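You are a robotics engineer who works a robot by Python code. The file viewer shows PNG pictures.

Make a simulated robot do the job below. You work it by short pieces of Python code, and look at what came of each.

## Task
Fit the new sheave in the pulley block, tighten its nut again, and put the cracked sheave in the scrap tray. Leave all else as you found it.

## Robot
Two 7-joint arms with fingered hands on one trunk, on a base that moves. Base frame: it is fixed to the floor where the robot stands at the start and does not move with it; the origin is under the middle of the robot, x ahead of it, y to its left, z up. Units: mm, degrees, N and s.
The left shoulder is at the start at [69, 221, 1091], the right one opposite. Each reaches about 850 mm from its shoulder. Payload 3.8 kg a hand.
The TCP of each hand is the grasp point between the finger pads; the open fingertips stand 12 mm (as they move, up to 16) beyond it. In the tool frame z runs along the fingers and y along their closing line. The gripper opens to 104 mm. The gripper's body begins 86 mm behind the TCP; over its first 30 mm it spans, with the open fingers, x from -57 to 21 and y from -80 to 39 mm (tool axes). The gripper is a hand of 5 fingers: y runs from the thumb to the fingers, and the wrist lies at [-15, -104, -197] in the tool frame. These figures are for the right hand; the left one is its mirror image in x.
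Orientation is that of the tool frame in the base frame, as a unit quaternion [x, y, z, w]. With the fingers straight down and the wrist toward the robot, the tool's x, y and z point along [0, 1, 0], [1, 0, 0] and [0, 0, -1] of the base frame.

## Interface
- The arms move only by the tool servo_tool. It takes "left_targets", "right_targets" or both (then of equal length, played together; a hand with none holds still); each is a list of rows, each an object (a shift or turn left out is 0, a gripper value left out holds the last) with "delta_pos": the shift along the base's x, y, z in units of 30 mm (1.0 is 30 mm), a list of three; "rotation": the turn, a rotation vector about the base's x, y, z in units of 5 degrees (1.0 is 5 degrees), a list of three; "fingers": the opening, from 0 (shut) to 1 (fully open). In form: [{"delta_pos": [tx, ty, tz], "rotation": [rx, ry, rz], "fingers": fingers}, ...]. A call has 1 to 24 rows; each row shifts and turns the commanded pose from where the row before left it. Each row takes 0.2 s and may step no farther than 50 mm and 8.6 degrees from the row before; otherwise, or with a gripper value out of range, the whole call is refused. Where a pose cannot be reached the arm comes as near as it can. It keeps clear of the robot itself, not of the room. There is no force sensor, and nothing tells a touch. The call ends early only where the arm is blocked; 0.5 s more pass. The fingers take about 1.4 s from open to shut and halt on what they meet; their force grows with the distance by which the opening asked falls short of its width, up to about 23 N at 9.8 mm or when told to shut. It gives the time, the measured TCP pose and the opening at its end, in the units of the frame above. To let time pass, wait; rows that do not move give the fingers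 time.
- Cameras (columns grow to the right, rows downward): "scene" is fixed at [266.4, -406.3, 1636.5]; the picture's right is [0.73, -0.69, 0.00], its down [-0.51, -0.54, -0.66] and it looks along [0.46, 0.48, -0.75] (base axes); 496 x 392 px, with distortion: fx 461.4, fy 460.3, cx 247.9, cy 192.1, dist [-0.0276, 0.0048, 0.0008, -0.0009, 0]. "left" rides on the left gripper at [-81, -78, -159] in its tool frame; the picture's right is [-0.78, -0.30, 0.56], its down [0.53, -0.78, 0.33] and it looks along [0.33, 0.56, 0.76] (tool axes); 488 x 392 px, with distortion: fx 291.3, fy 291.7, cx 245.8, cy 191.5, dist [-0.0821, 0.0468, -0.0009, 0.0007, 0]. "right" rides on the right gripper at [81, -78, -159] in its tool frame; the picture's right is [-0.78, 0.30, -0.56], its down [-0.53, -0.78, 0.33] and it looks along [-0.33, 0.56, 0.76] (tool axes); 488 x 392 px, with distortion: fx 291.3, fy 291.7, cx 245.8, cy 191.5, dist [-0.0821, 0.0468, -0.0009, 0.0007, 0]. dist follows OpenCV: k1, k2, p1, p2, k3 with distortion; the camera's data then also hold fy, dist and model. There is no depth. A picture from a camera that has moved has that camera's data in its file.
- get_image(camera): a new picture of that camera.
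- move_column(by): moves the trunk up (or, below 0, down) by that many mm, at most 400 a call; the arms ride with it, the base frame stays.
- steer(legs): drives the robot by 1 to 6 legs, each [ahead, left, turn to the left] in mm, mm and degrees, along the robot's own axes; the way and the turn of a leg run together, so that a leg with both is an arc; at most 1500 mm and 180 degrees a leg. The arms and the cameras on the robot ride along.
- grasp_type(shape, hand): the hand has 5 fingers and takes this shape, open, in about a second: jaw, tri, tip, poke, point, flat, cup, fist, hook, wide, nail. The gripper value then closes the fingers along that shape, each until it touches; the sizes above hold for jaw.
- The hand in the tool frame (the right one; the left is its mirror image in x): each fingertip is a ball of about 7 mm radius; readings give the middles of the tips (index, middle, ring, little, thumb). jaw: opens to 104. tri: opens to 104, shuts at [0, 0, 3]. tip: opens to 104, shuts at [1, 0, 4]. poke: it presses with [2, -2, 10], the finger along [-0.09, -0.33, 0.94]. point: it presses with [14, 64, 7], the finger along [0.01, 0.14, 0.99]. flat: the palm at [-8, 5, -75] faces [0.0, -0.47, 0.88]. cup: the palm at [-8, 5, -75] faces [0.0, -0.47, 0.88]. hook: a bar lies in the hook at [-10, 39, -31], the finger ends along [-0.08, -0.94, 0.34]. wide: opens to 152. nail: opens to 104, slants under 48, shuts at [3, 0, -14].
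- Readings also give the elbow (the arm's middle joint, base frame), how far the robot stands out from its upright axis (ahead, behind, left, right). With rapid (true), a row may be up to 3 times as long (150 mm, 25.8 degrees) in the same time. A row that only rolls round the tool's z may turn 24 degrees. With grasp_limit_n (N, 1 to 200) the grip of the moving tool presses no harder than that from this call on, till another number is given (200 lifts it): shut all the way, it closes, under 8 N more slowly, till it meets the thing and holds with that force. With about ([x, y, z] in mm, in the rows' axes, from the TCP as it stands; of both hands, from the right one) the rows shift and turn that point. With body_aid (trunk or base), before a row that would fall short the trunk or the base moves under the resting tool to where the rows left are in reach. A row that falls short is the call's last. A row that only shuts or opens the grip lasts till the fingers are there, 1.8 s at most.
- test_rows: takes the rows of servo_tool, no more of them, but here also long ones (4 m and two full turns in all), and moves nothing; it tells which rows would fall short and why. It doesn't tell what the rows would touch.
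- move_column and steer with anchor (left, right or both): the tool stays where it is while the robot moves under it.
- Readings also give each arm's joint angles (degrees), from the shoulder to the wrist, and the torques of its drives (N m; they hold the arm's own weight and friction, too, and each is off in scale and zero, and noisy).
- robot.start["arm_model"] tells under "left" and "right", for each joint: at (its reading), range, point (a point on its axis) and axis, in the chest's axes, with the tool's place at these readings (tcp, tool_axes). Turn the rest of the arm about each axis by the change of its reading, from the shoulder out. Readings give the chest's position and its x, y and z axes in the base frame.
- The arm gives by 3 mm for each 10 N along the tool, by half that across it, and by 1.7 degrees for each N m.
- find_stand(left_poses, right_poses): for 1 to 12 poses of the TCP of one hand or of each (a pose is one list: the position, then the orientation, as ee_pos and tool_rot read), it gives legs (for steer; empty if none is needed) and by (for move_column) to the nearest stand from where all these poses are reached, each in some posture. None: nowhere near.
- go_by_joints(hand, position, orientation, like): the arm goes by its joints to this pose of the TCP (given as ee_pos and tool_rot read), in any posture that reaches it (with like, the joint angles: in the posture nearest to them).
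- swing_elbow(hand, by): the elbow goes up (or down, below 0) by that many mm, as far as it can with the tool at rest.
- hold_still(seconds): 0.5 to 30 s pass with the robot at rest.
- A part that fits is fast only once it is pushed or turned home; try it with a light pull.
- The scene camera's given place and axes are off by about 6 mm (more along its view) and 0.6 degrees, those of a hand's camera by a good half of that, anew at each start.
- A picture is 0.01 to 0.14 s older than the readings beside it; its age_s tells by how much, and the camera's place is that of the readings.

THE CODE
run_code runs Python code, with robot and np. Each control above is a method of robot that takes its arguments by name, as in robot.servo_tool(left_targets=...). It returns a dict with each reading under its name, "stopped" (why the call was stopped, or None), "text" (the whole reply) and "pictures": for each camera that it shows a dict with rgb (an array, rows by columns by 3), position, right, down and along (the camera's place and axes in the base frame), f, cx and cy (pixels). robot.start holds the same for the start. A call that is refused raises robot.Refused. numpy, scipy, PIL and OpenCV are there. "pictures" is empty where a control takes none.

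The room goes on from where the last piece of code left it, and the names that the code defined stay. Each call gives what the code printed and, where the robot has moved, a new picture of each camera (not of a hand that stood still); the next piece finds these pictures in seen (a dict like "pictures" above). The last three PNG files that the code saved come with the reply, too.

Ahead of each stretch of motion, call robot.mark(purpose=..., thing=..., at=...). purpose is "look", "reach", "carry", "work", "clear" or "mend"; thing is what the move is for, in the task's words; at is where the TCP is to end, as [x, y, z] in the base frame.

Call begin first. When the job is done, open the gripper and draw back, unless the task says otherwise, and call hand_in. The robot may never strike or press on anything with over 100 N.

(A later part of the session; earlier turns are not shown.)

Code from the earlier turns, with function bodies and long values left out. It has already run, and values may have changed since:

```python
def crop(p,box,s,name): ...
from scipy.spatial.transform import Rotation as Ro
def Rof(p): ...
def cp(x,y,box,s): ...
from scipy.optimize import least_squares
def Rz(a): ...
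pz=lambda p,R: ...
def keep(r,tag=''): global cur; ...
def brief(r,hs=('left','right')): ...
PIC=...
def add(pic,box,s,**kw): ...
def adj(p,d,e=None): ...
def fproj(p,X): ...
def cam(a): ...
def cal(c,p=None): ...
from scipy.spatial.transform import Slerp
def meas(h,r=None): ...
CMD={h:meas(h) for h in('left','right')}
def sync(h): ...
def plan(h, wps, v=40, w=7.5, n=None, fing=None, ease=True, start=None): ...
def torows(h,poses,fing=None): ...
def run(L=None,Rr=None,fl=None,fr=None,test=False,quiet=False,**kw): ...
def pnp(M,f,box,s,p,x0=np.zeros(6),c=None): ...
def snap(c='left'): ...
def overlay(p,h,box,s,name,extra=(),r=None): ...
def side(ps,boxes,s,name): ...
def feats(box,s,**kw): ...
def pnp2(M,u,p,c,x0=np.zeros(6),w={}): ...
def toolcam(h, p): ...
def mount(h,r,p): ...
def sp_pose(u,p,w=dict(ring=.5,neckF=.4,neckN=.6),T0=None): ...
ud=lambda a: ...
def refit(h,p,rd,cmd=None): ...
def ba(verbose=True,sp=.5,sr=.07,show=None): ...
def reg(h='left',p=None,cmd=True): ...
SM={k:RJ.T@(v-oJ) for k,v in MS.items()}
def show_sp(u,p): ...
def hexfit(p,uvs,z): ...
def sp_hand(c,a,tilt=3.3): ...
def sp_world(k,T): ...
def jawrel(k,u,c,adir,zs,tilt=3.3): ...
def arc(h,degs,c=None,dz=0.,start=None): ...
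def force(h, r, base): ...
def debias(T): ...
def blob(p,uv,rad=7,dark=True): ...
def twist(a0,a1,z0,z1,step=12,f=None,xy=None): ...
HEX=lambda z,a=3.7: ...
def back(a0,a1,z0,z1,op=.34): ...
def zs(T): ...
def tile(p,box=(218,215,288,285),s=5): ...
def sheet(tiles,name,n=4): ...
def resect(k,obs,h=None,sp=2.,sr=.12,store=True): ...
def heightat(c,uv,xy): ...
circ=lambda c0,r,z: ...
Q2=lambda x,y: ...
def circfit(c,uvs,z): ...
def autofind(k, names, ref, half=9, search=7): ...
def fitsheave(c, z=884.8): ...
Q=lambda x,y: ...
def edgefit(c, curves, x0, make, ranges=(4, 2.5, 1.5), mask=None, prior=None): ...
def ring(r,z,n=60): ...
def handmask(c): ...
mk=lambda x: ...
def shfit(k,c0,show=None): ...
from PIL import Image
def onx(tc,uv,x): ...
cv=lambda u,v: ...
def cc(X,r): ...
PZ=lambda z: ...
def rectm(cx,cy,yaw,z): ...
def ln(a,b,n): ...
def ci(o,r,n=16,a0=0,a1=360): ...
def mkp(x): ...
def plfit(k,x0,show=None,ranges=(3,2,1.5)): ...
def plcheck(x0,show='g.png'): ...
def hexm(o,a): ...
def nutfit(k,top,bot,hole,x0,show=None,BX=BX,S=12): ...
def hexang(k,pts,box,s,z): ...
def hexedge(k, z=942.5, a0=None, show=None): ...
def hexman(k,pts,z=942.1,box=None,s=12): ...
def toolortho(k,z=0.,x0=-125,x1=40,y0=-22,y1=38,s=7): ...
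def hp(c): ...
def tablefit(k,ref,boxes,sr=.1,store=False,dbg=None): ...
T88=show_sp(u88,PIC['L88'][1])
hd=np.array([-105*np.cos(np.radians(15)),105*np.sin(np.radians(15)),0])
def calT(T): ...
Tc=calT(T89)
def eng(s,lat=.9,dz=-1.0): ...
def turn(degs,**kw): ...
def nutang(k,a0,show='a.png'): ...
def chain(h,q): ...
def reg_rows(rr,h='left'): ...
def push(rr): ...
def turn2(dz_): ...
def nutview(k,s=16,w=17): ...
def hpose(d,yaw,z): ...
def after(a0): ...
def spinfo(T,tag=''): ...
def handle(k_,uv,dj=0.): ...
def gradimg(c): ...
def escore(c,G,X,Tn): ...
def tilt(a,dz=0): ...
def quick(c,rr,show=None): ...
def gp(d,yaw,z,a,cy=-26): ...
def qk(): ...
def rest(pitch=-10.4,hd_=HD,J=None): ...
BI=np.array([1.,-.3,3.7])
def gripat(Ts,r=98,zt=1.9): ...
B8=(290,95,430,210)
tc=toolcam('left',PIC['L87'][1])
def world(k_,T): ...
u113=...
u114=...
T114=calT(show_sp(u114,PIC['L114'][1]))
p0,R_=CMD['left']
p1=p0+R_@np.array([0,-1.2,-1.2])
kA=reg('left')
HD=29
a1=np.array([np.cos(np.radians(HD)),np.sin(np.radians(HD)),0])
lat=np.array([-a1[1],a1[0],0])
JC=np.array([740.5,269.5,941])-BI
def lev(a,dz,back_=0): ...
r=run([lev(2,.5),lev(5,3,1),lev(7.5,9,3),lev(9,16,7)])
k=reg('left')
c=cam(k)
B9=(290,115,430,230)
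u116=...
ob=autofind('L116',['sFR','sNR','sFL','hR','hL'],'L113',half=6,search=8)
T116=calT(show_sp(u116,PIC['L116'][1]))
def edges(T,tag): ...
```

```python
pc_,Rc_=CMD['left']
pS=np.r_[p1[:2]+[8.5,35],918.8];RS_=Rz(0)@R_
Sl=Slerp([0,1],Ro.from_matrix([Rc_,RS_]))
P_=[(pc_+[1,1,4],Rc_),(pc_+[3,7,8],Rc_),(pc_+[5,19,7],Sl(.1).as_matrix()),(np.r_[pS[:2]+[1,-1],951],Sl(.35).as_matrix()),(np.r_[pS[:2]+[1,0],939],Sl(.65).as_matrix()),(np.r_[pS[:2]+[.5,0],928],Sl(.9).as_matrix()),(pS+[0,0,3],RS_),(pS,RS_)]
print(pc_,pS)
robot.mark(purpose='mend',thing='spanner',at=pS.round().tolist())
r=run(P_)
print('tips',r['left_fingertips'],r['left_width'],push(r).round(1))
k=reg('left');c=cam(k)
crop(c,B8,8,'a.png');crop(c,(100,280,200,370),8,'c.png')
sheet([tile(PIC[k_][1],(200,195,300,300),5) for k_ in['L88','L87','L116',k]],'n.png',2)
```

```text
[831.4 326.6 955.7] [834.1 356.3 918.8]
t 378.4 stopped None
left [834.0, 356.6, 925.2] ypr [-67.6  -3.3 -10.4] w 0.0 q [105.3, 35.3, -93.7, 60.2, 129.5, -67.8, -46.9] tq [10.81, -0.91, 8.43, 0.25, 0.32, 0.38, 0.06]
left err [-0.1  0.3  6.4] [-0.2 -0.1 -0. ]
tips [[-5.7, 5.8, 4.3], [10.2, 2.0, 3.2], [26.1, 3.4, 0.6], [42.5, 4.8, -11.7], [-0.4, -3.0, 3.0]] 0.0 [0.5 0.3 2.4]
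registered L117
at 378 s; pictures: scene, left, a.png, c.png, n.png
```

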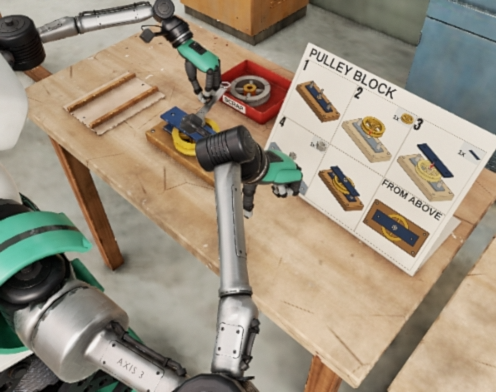

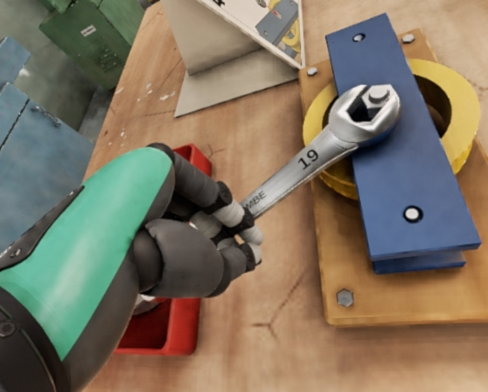

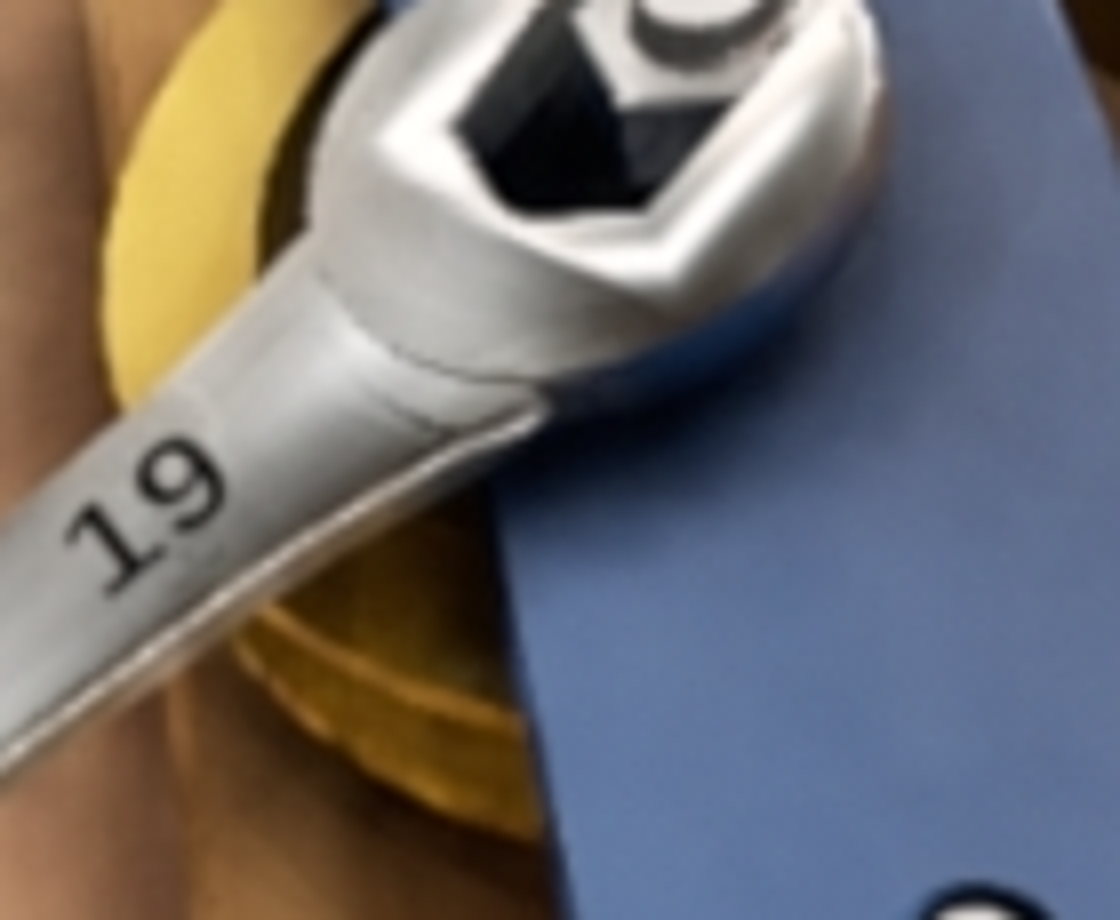

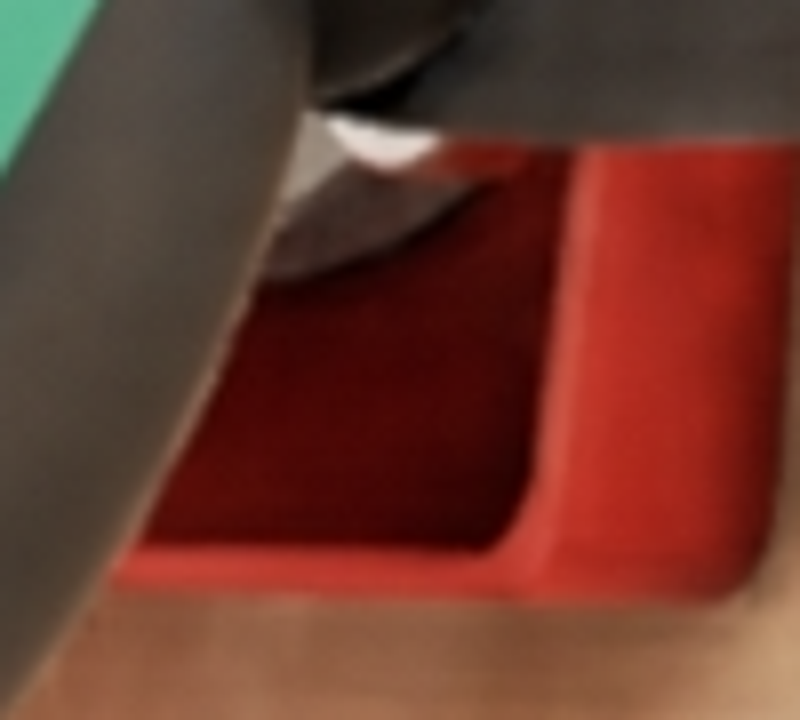

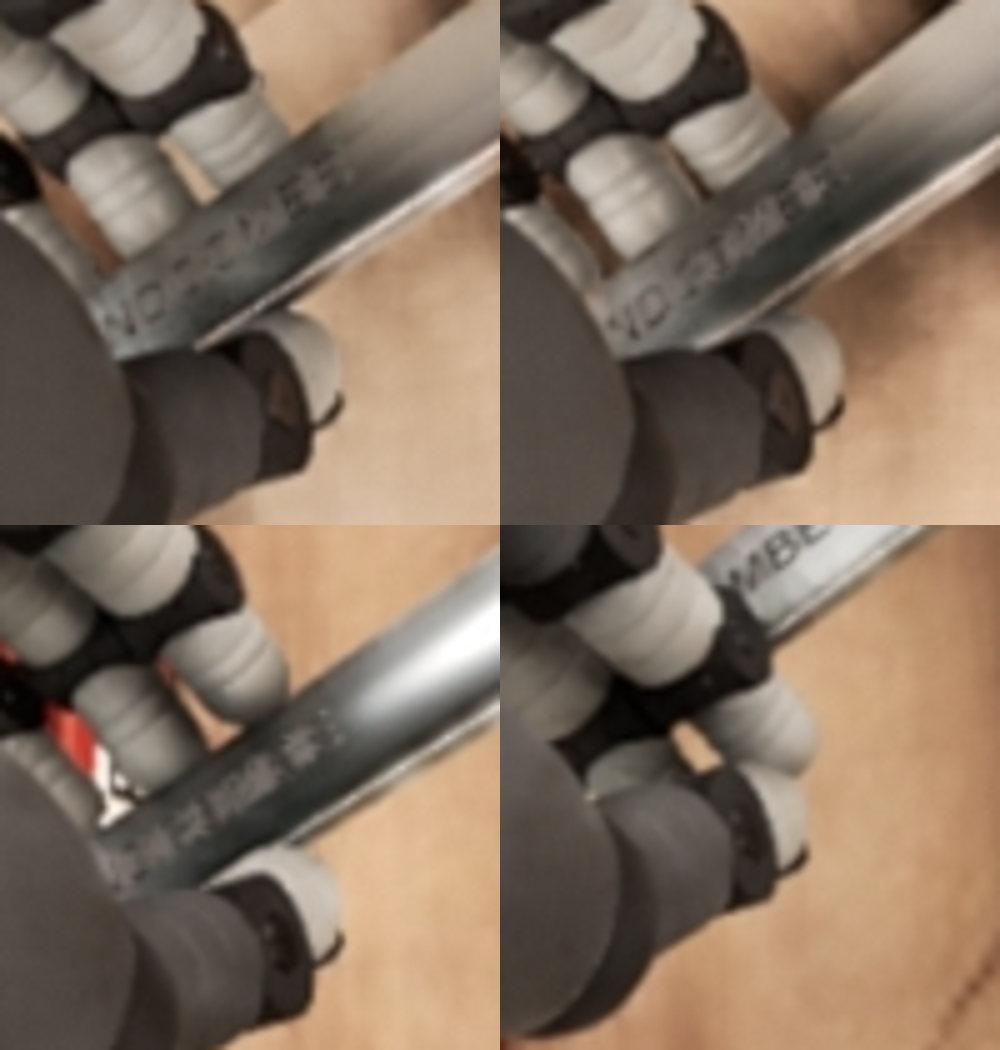

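```python
BA=(280,70,420,185)
crop(cam('L117'),BA,8,'a.png');Image.fromarray(cam('L117')['rgb']).resize((976,784),Image.LANCZOS).save('b.png')
s=snap('scene');crop(s,(160,50,290,160),7,'s.png')
```

```text
at 378 s; pictures: a.png, b.png, s.png
```

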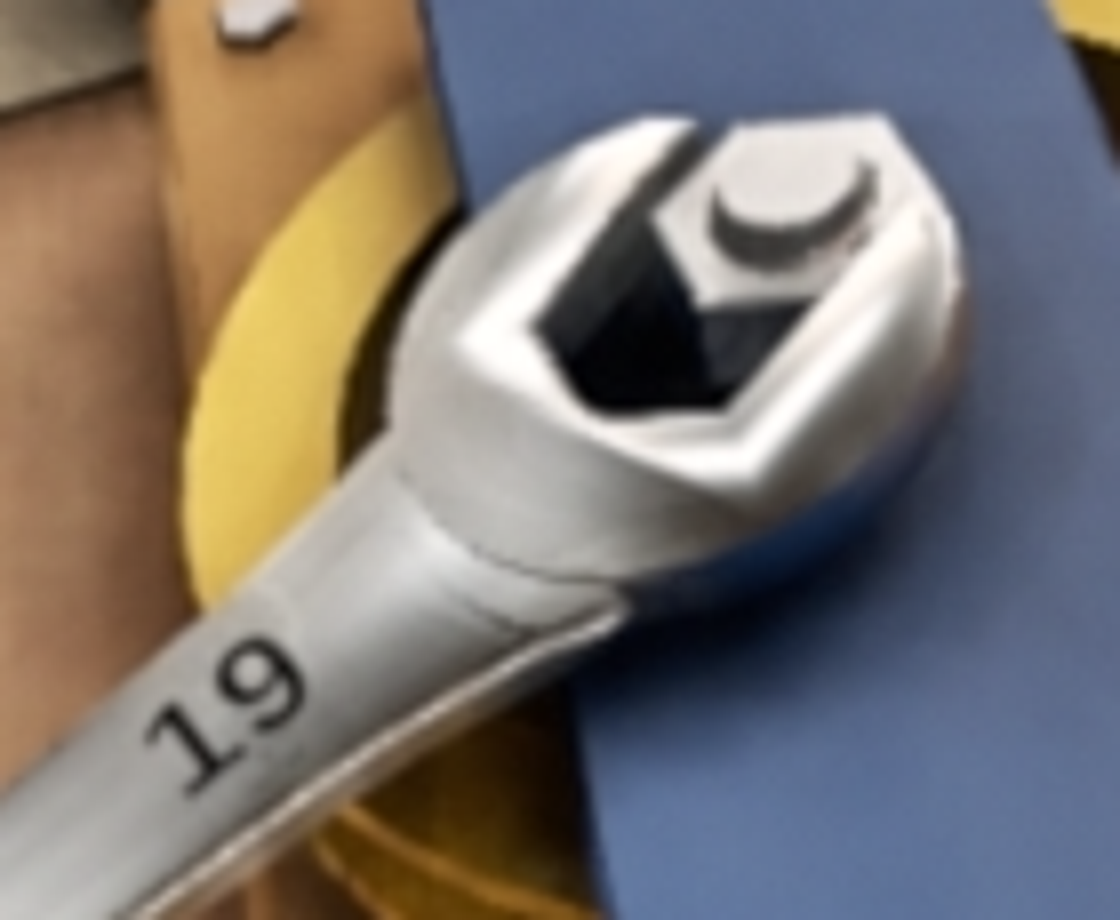

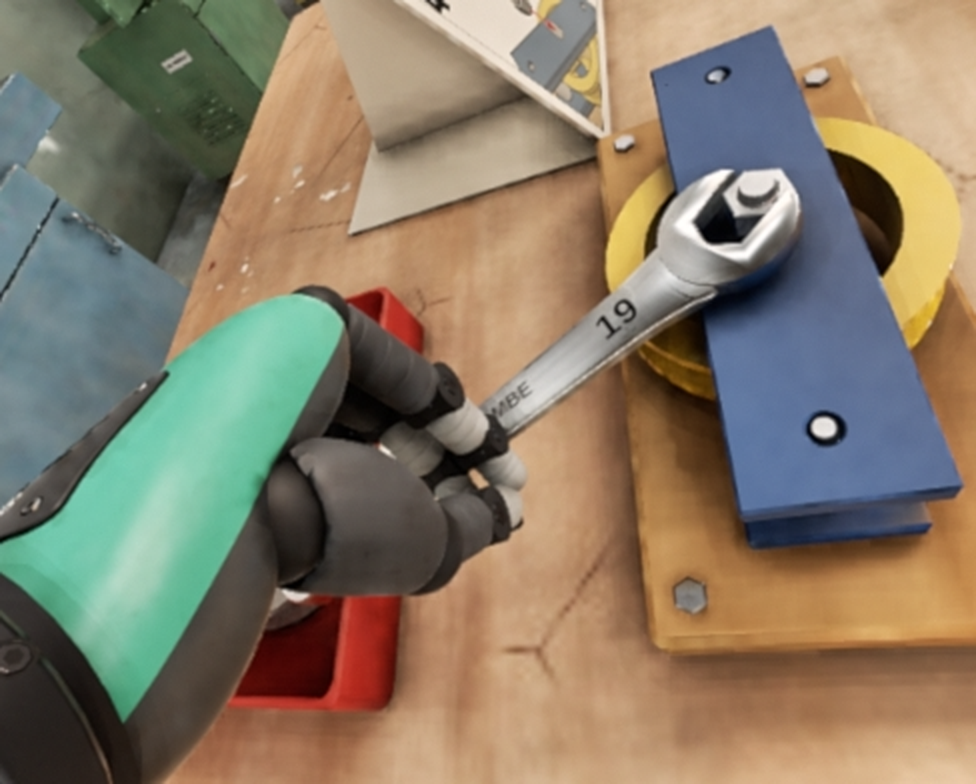

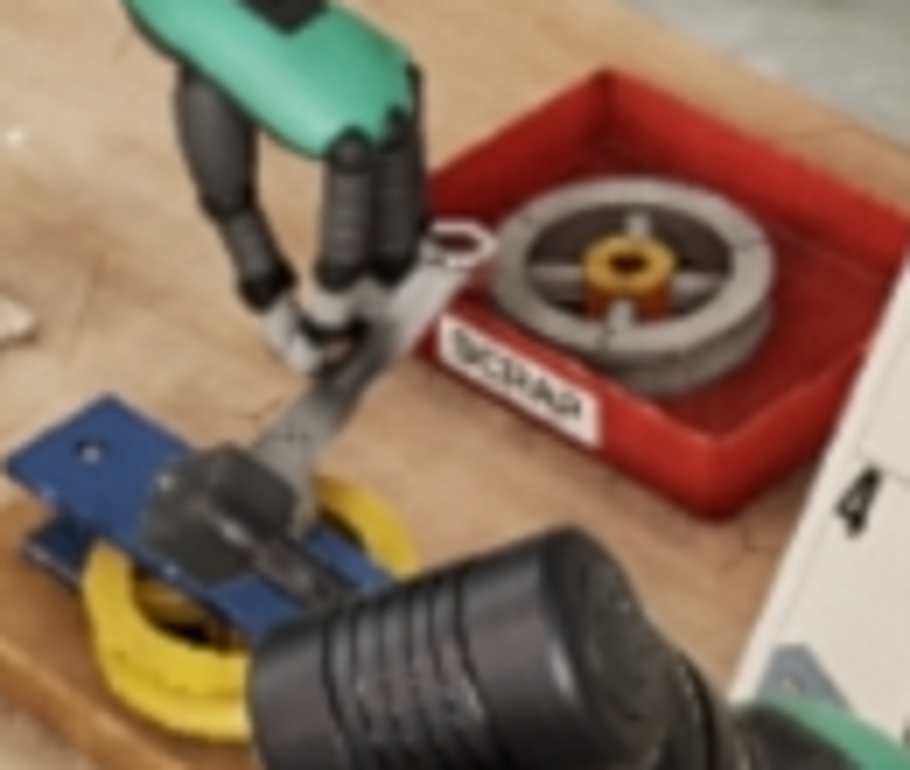

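```python
pH=np.array([835.5,326.5,940.])
r=run([(pS+[0,2,12],RS_,0.),(pS+[1,-2,26],RS_,.15),(np.r_[(pS[:2]+pH[:2])/2,946],RS_,.3),(pH+[0,2,3],RS_,.3),(pH,RS_,.3)])
print('tips',r['left_fingertips'],r['left_width'],push(r).round(1))
k=reg('left');c=cam(k)
BB=(275,135,415,250)
crop(c,BB,8,'a.png');crop(c,(110,275,210,365),8,'c.png')
s=snap('scene');crop(s,(160,50,290,160),7,'s.png')
```

```text
t 379.8 stopped None
left [836.3, 325.3, 945.6] ypr [-67.6  -3.3 -10.5] w 33.1 q [109.3, 31.9, -95.9, 59.7, 131.0, -67.4, -43.6] tq [12.1, -0.15, 10.18, 0.47, 0.45, 0.27, 0.07]
left err [ 0.8 -1.2  5.6] [-0.2  0.1 -0. ]
tips [[-6.3, 21.7, 3.7], [11.1, 22.9, 4.3], [27.3, 22.7, -0.6], [42.4, 25.0, -13.2], [-0.1, -24.1, 2.9]] 33.1 [-0.6 -0.7 -0.3]
registered L118
at 380 s; pictures: scene, left, a.png, c.png, s.png
```

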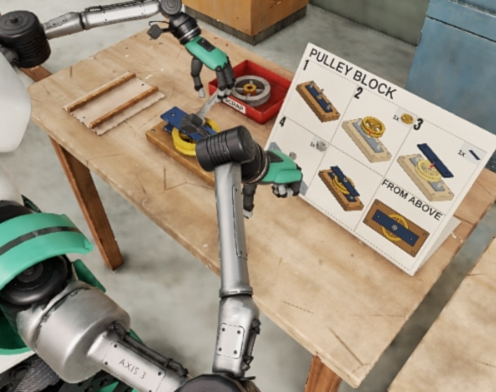

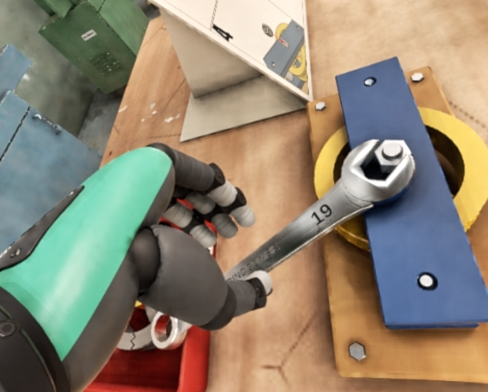

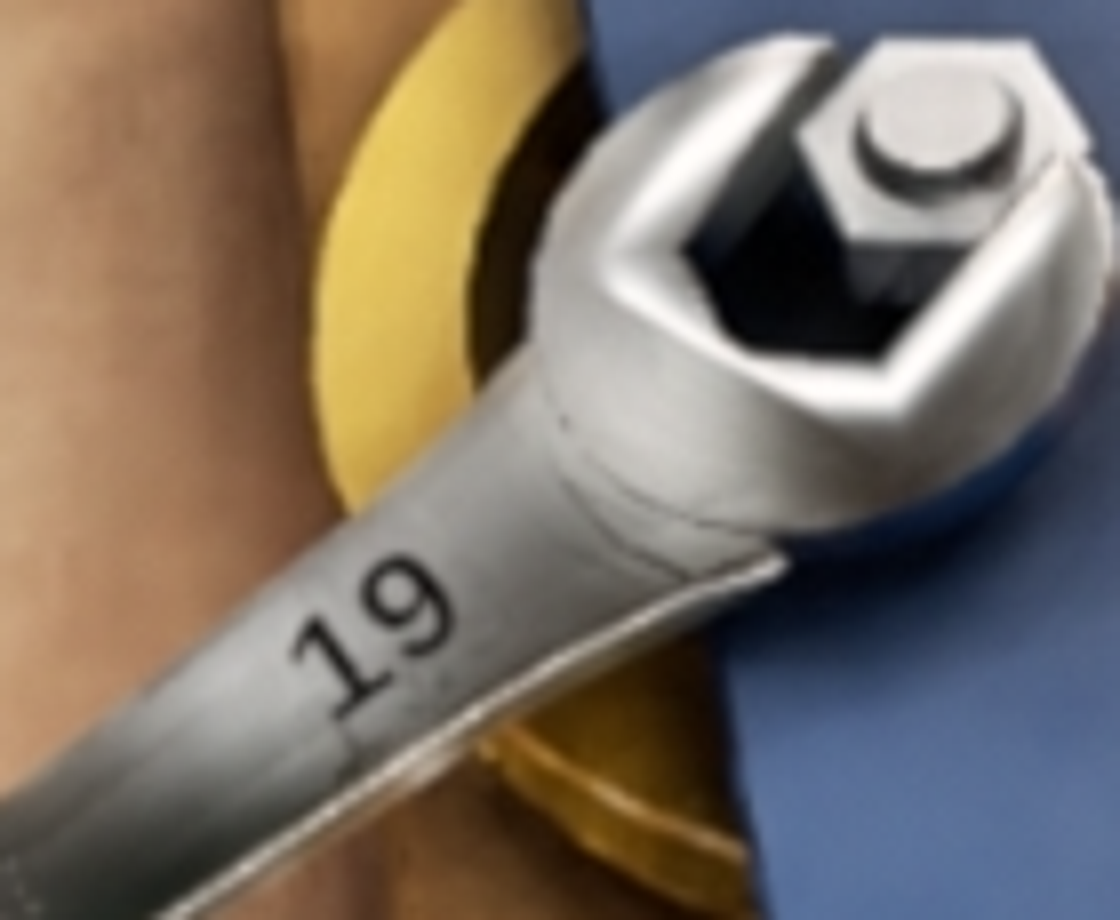

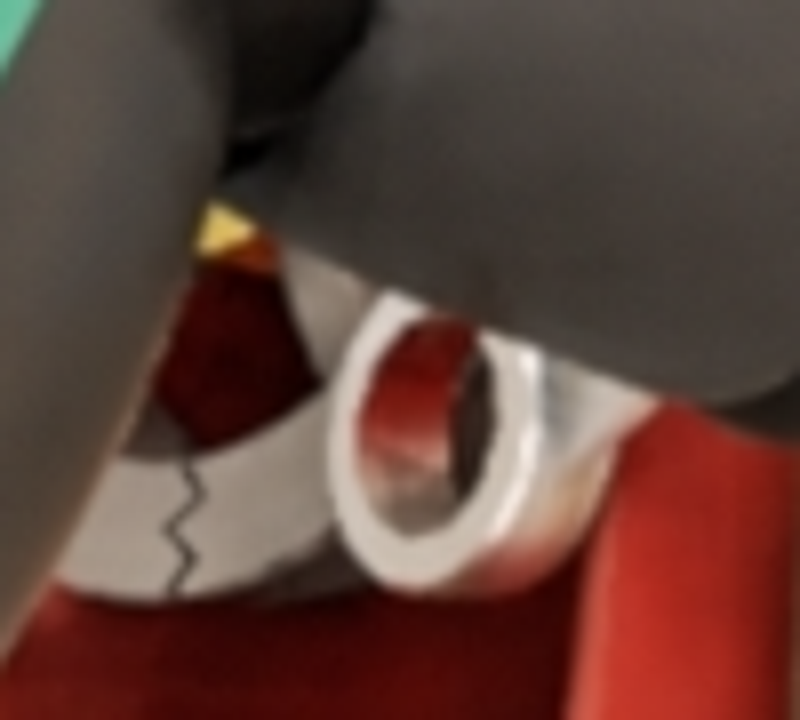

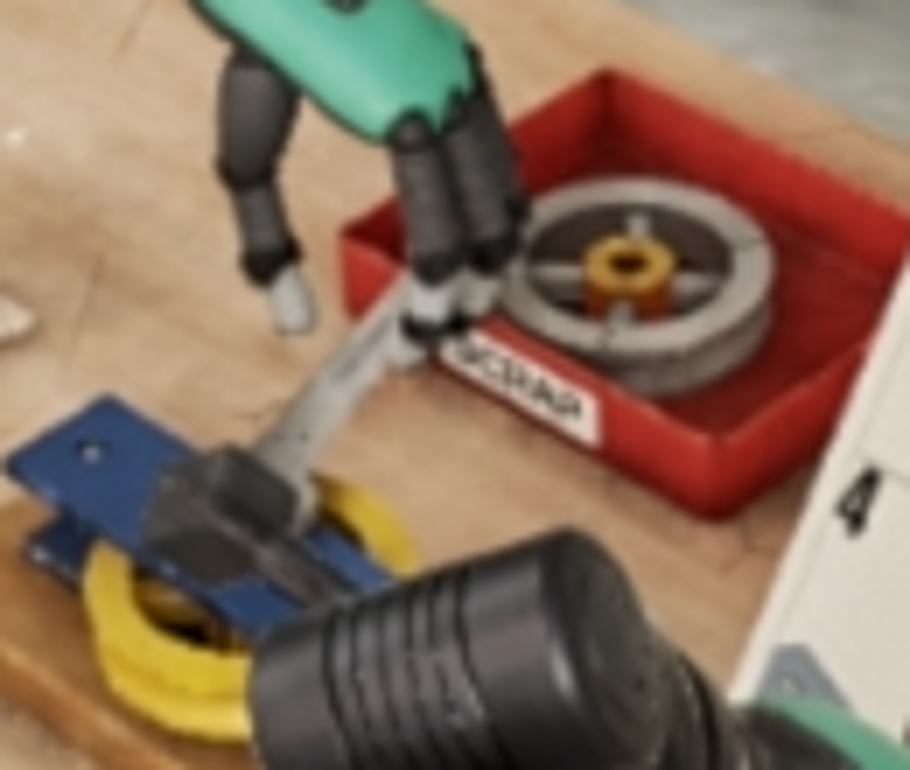

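```python
u117=feats(BA,8,jF=(700,122),jN=(922,200),t1=(529,327),t0=(594,412),t2=(722,412),nine=(260,675),oneT=(172,711),oneB=(214,778),neckF=(388,428),neckN=(632,607))
u118=feats(BB,8,jF=(837,40),jN=(1060,152),t1=(677,246),t0=(748,353),t2=(885,360),nine=(402,594),oneT=(316,625),oneB=(360,700),neckF=(528,340),neckN=(792,566));u118['ring']=cp(430,425,(110,275),8)
for k_ in['L117','L118']:
    ob=autofind(k_,['sFR','sNR','sFL','hR','hL'],'L113',half=6,search=8);print();resect(k_,ob,sp=3.)
hexedge('L118',942.2,44)
T118=calT(show_sp(u118,PIC['L118'][1]));spinfo(T118,'118');Tw=world('L118',T118);edges(T118,'118')
def joint(views,T0):
    w=dict(ring=.7,neckF=.4,neckN=.6,rneck=.6)
    def f(x):
        R=Ro.from_rotvec(np.radians(x[3:])).as_matrix()@T0[1];t=T0[0]+x[:3]
        return np.concatenate([((fproj(cam(k_),np.array([R@SM[n]+t for n in u]))-np.array(list(u.values())))*np.array([w.get(n,1) for n in u])[:,None]).ravel() for k_,u in views])
    s=least_squares(f,np.zeros(6),loss='soft_l1',f_scale=.5);R=Ro.from_rotvec(np.radians(s.x[3:])).as_matrix()@T0[1];t=T0[0]+s.x[:3]
    c=cam(views[-1][0]);Rt=Rof(c).T@Rof(tc);pt=c['position']-Rt@tc['position'];print('joint',t,np.abs(s.fun).max().round(1));return (Rt.T@(t-pt),Rt.T@R)
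Tj=calT(joint([('L117',u117),('L118',u118)],Tw));spinfo(Tj,'joint');world('L118',Tj)
Tj2=calT(joint([('L113',u113),('L114',u114)],world('L114',T114)));spinfo(Tj2,'joint 114')
```

```text
sFR 0.98; sNR 0.98; sFL 0.8; hR 0.97; hL 0.99; 
L117 tcp [834.5 356.7 924.8] minus cmd [ -1.   30.2 -15.2] sd [0.4 0.3 0.6] res [-0.  -0.  -0.1  0.1  0.2 -0.   0.2 -0.3 -0.2  0.2]
sFR 0.98; sNR 0.99; sFL 0.95; hR 0.97; hL 1.0; 
L118 tcp [836.9 326.3 945.6] minus cmd [ 1.4 -0.2  5.6] sd [0.4 0.4 0.5] res [ 0.2 -0.1  0.1 -0.1 -0.   0.2  0.   0.1 -0.1 -0.1]
L118 hex [739.6 269.1] corner 44.0 32 0.08 106
[-96.7  10.5  23.5] [-67.5   0.3  -0.6] maxres 1.0
118 jaw [-96.4   9.8  22.1] handle at x=0 [ 0.  -2.8 22.5] from jaw 97.3 pitch (jaw down) -0.3 roll (far up) 3.2 yaw -67.6
   world jaw [749.2 279.4 941.9] handle dir 29.3 pitch -11.0 roll -5.0
118 near [ -1.1 -11.   23. ] far [[-4.9, 6.2, 22.0], [12.1, 3.9, 22.1], [29.1, 1.7, 22.2]]
joint [749.  278.4 940.2] 1.6
joint jaw [-96.4   9.9  22.4] handle at x=0 [ 0.  -2.2 22.7] from jaw 97.1 pitch (jaw down) -0.2 roll (far up) 1.7 yaw -67.9
   world jaw [749.2 279.3 941.5] handle dir 28.9 pitch -10.9 roll -3.5
   world jaw [741.6 272.1 941.7] handle dir 29.0 pitch -9.2 roll -3.6
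joint [741.5 271.1 940.3] 1.1
joint 114 jaw [-98.   12.3   3.6] handle at x=0 [ 0.  -0.1  1.2] from jaw 98.8 pitch (jaw down) 1.3 roll (far up) 1.5 yaw -67.8
at 380 s; pictures: none, as the robot has not moved
```

```python
p0,R_=CMD['left'];p2=p0+R_@np.array([-2,-3.6,21.8]);print(p2)
r=run([(p0+R_@np.array([-1.5,-3,6]),R_,.3),(p0+R_@np.array([-2,-3.6,16]),R_,.3),(p2,R_,.26)])
k=reg('left');c=cam(k)
ob=autofind(k,['sFR','sNR','sFL','hR','hL'],'L113',half=6,search=8);print();resect(k,ob,sp=3.);c=cam(k)
Rt=Rof(c).T@Rof(tc);pt=c['position']-Rt@tc['position']
Jw=world('L118',Tj);Tn=(Rt.T@(Jw[0]-pt),Rt.T@Jw[1]);spinfo(Tn,'now');edges(Tn,'now')
Image.fromarray(np.vstack([toolortho(k_,y1=38,x0=-135,x1=25,y0=-24,s=6) for k_ in['L86','L114',k]])).save('b.png')
```

```text
[829.1 326.5 918.7]
t 380.9 stopped None
left [829.8, 327.3, 923.0] ypr [-67.6  -3.3 -10.5] w 29.4 q [107.3, 34.0, -95.8, 63.3, 129.8, -64.9, -43.4] tq [12.53, -1.31, 9.84, -0.93, 0.51, 0.33, 0.05]
left err [0.7 0.8 4.3] [-0.2  0.1 -0. ]
registered L119
sFR 0.98; sNR 0.99; sFL 0.91; hR 0.97; hL 0.99; 
L119 tcp [829.9 327.7 923.6] minus cmd [0.8 1.2 4.8] sd [0.4 0.3 0.5] res [ 0.3 -0.1 -0.   0.1 -0.   0.2  0.  -0.1 -0.1 -0.1]
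   world jaw [749.2 279.3 941.5] handle dir 28.9 pitch -10.9 roll -3.5
now jaw [-94.5  15.1  -0. ] handle at x=0 [0.  3.3 0.3] from jaw 95.2 pitch (jaw down) -0.2 roll (far up) 1.7 yaw -67.9
now near [-1.  -4.9  0.5] far [[-5.0, 12.3, 0.0], [12.0, 10.2, 0.1], [29.0, 8.1, 0.1]]
at 381 s; pictures: scene, left, b.png
```

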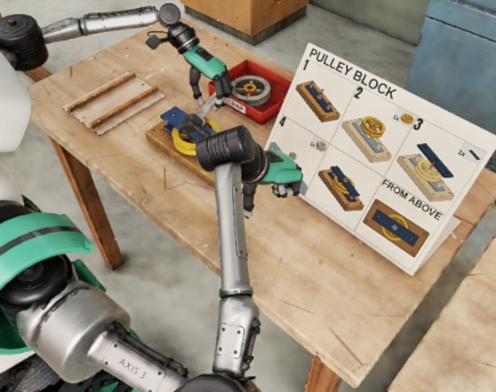

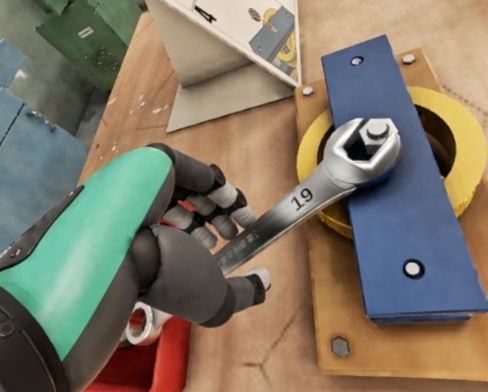

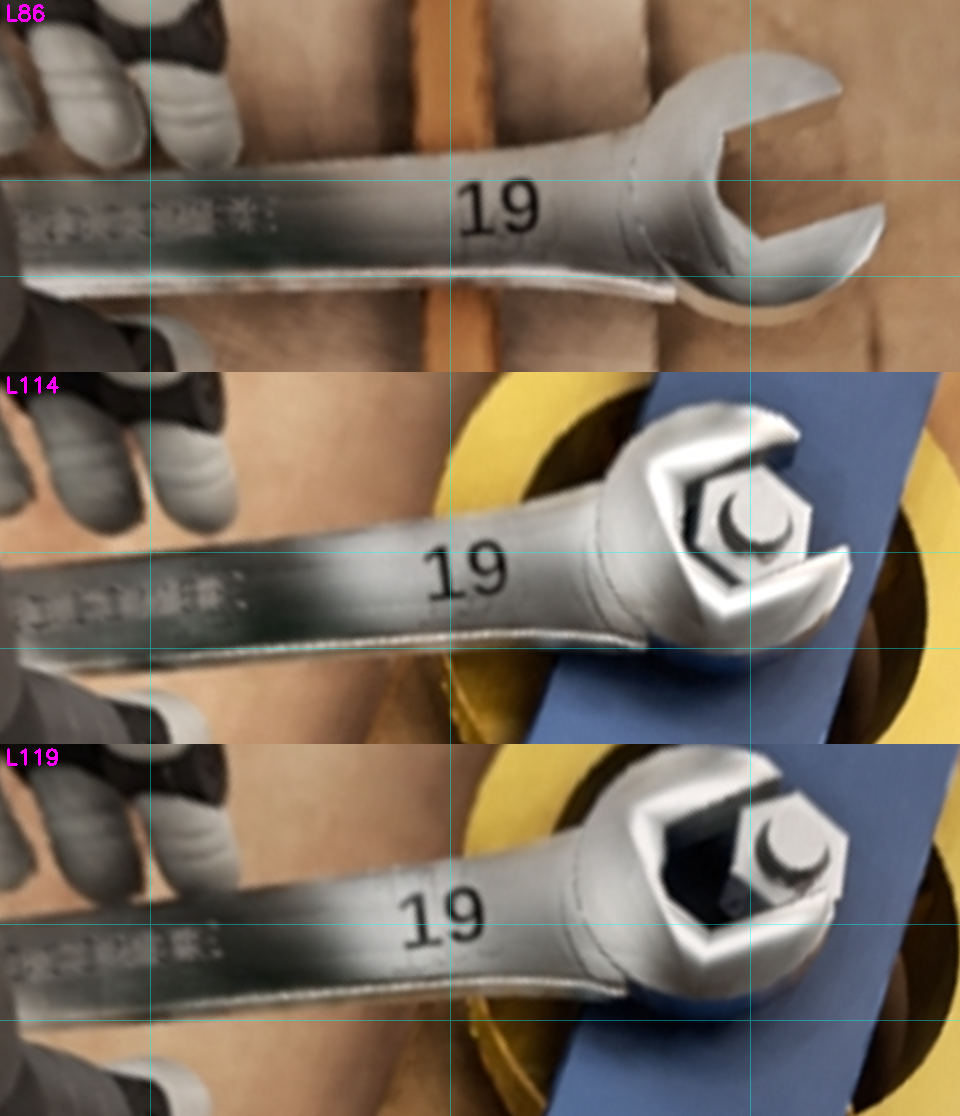

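```python
p3=p2+R_@np.array([0,1.5,.6])
r=run([(p3,R_),(p3,R_,0.),(p3,R_,0.)],grasp_limit_n=5.5)
print('tips',r['left_fingertips'],r['left_width'])
k=reg('left')
sheet([tile(PIC[k_][1],(200,195,300,300),5) for k_ in['L87','L10','L115',k]],'n.png',2)
Image.fromarray(np.vstack([toolortho(k_,y1=38,x0=-135,x1=25,y0=-24,s=6) for k_ in['L87','L115',k]])).save('b.png')
```

```text
t 382.4 stopped None
left [831.0, 325.1, 921.9] ypr [-67.6  -3.3 -10.5] w 14.4 q [107.1, 33.5, -95.8, 62.9, 129.8, -64.9, -43.5] tq [12.18, -0.66, 11.01, 0.34, 0.45, 0.45, 0.08]
left err [1.4 0.  3.7] [-0.2  0.1 -0. ]
tips [[-6.0, 14.1, 4.8], [10.6, 13.4, 4.0], [28.0, 10.6, -1.0], [43.2, 11.9, -12.9], [0.2, -15.6, 3.0]] 14.4
registered L120
at 382 s; pictures: scene, left, n.png, b.png
```

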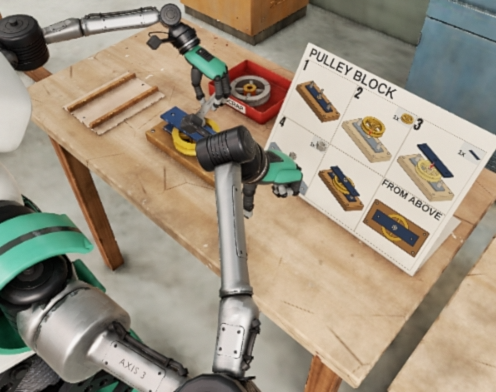

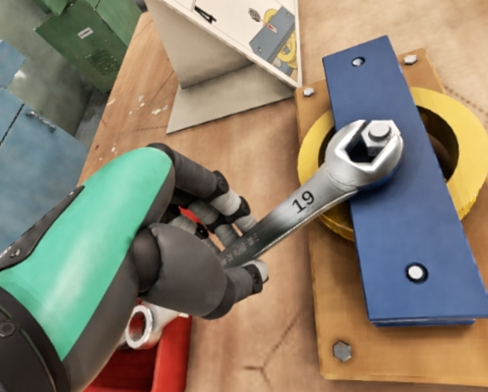

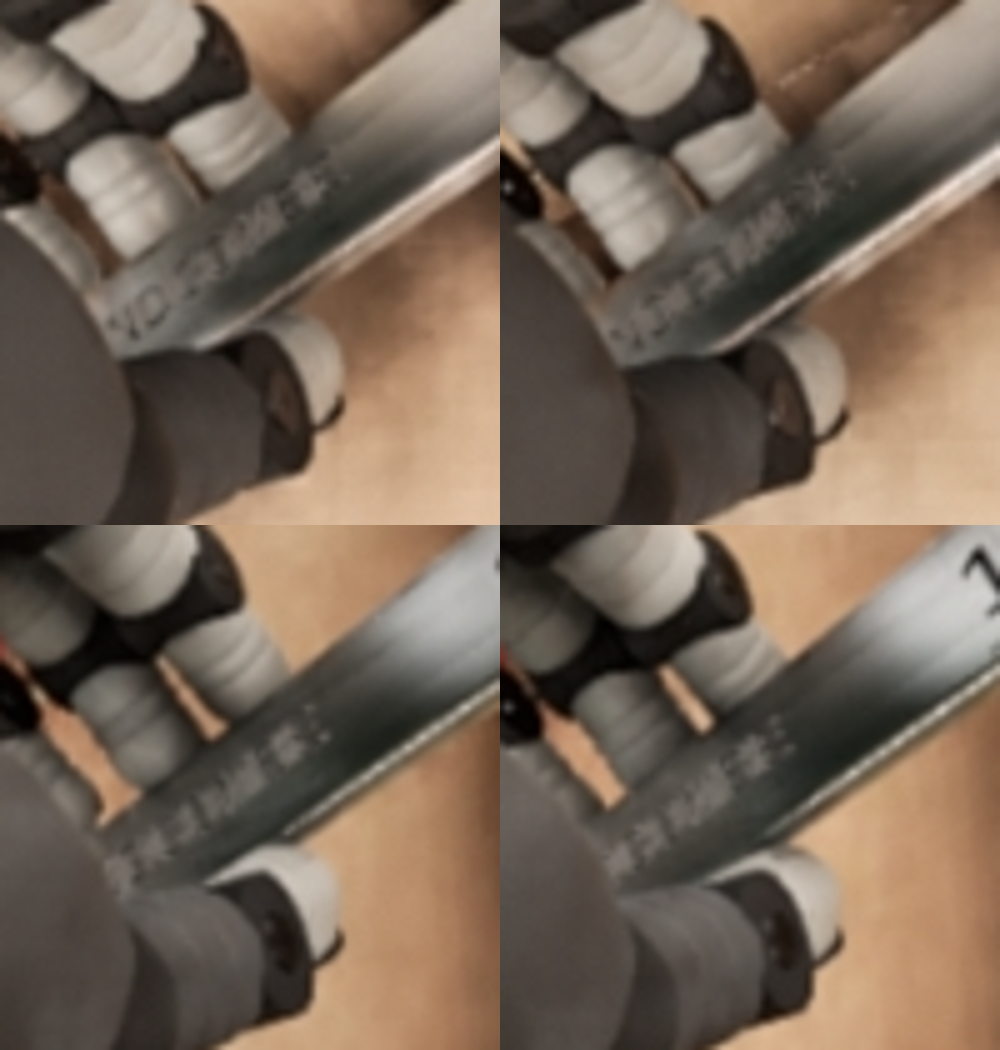

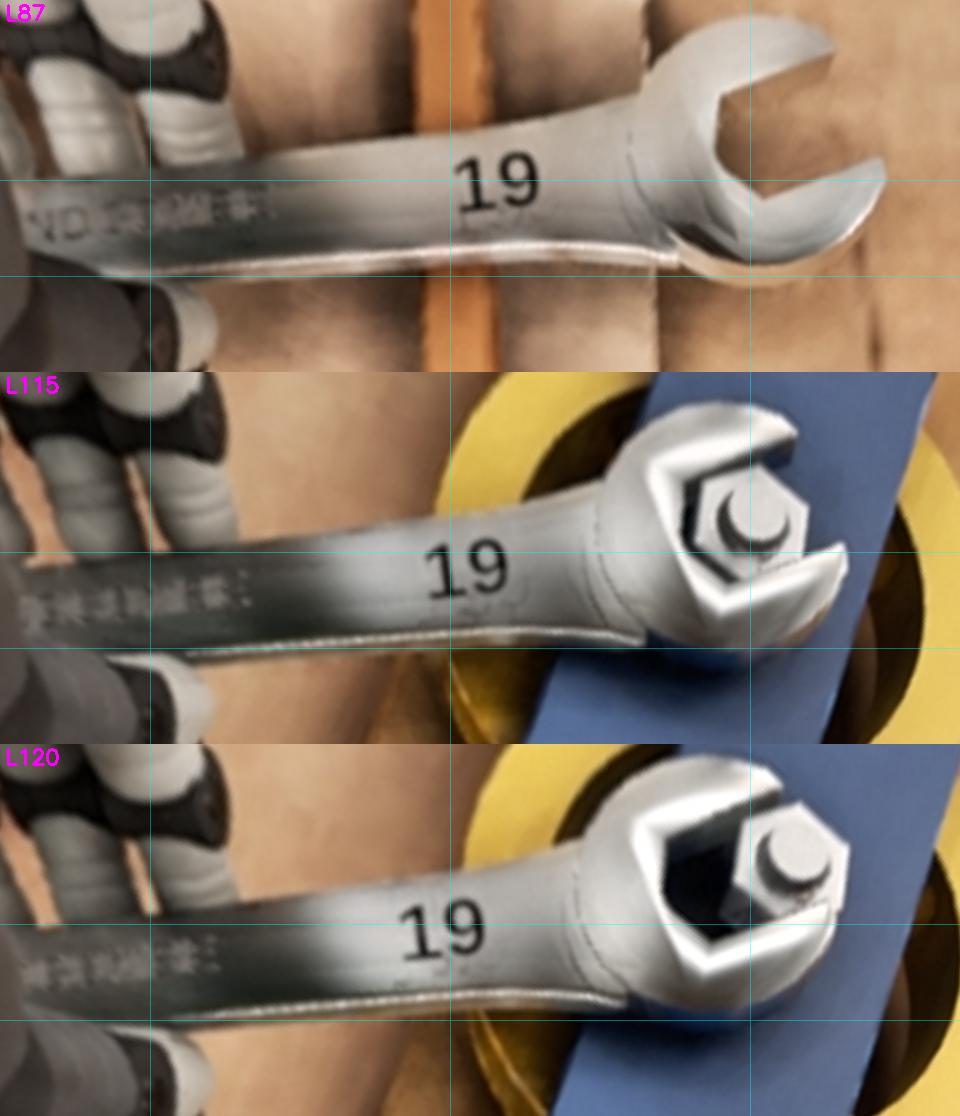

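```python
JC=np.array([749.2,279.3,941.5])-np.array([1,.3,4.3]);p1=p3
robot.mark(purpose='carry',thing='spanner',at=[753,576,885])
r=run([lev(1,2),lev(3.5,8,2),lev(6.5,15,5),lev(8.5,20,8)])
print('tips',r['left_fingertips'],r['left_width'])
k=reg('left');c=cam(k)
crop(c,B9,8,'a.png');crop(c,(100,280,200,370),8,'c.png')
Image.fromarray(np.vstack([toolortho(k_,y1=38,x0=-135,x1=25,y0=-24,s=6) for k_ in['L88','L120',k]])).save('b.png')
```

```text
t 383.7 stopped None
left [838.1, 330.8, 956.4] ypr [-68.   -2.2  -1.9] w 14.5 q [111.9, 35.4, -97.2, 68.1, 124.4, -61.9, -41.5] tq [13.28, -0.95, 11.06, -0.11, 0.43, 0.43, 0.05]
left err [ 1.2 -0.7  4.1] [-0.1  0.  -0.1]
tips [[-6.0, 14.1, 4.8], [11.5, 12.2, 3.7], [27.7, 10.9, -1.3], [42.8, 10.1, -12.0], [0.0, -14.1, 3.4]] 14.5
registered L121
at 384 s; pictures: scene, left, a.png, c.png, b.png
```

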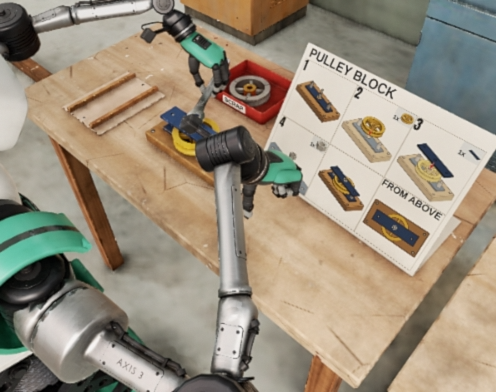

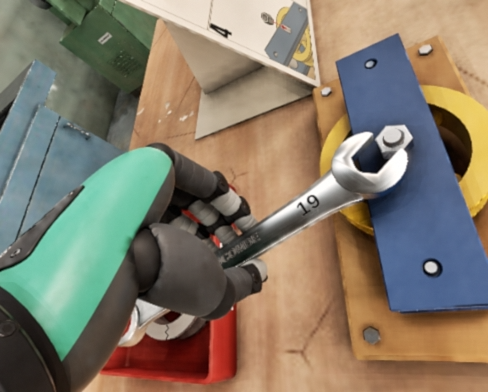

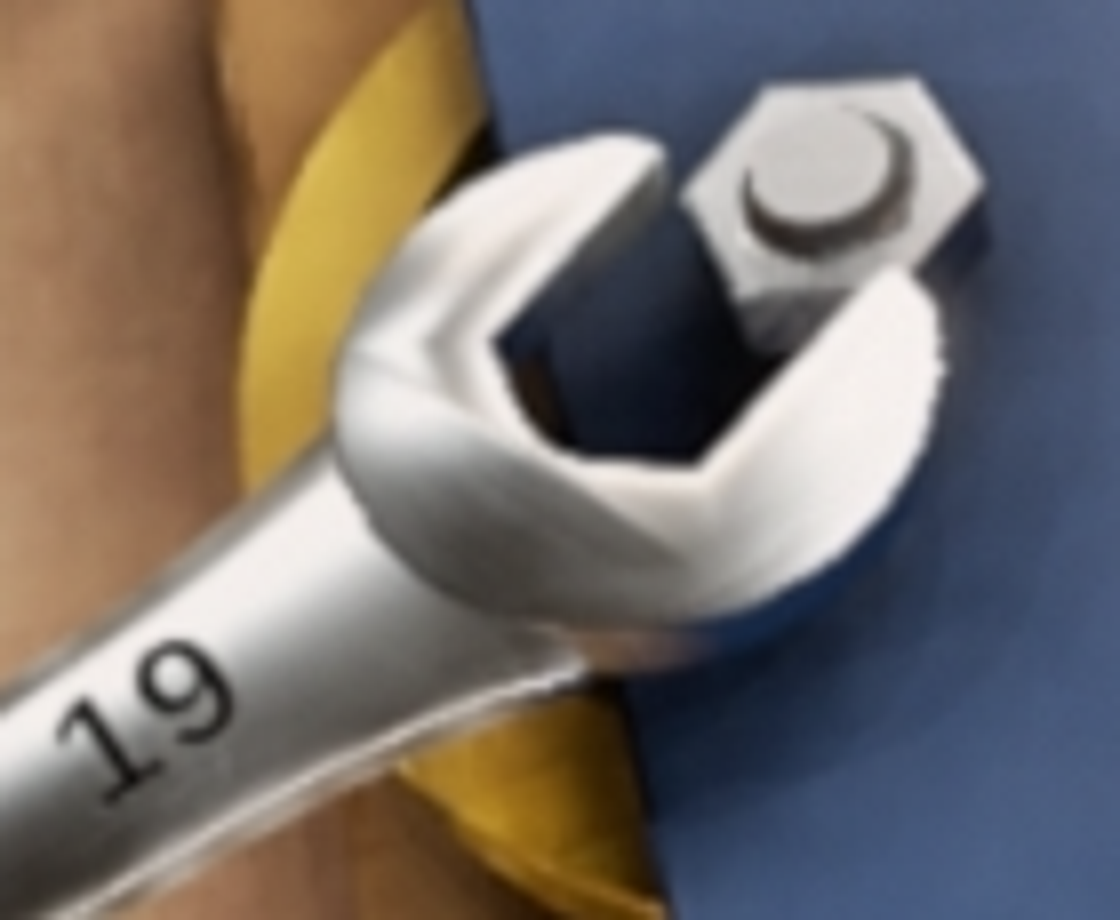

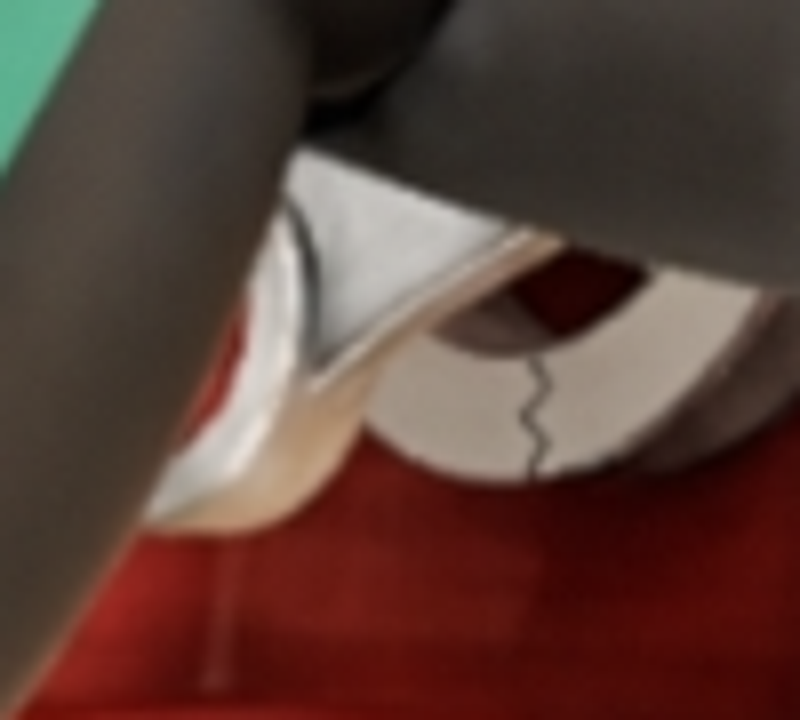

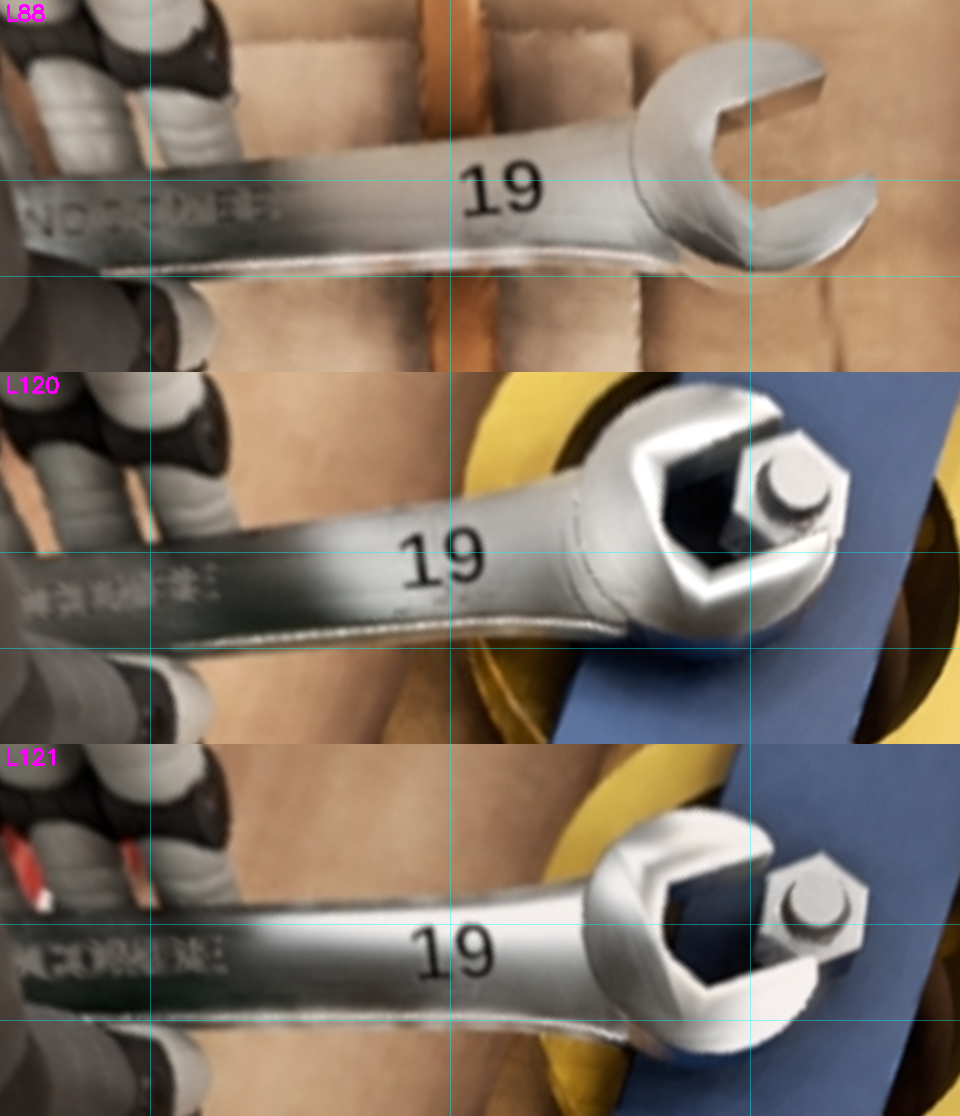

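```python
print(B9)
u=feats(B9,8,jF=(667,148),jN=(890,264),t1=(492,341),t0=(562,452),t2=(697,468),nine=(186,675),oneT=(90,706),oneB=(136,779),neckF=(335,422),neckN=(590,672))
u['rneck']=cp(312,390,(100,280),8)
T=show_sp(u,PIC['L121'][1]); T121=calT(T); spinfo(T121); w=world('L121',T121)
s=snap('scene'); Image.fromarray(s['rgb']).resize((1488,1176),Image.BICUBIC).save('s.png')
l=snap('left'); Image.fromarray(l['rgb']).resize((1464,1176),Image.BICUBIC).save('l.png')
Image.fromarray(toolortho('L121',y1=38,x0=-135,x1=25,y0=-24,s=6)).save('o.png')
print(meas('left'))
```

```text
(290, 115, 430, 230)
[-94.7  13.2  15.2] [-68.3   8.7   2.8] maxres 1.0
 jaw [-94.4  12.5  13.8] handle at x=0 [ 0.   1.7 -0.7] from jaw 96.1 pitch (jaw down) 8.7 roll (far up) 4.2 yaw -68.4
   world jaw [754.7 283.6 944.9] handle dir 28.7 pitch 6.5 roll -6.1
(array([838.1, 330.8, 956.4]), array([[ 0.9,  0.4, -0. ],
       [ 0.4, -0.9, -0. ],
       [-0. ,  0. , -1. ]]))
at 384 s; pictures: s.png, l.png, o.png
```

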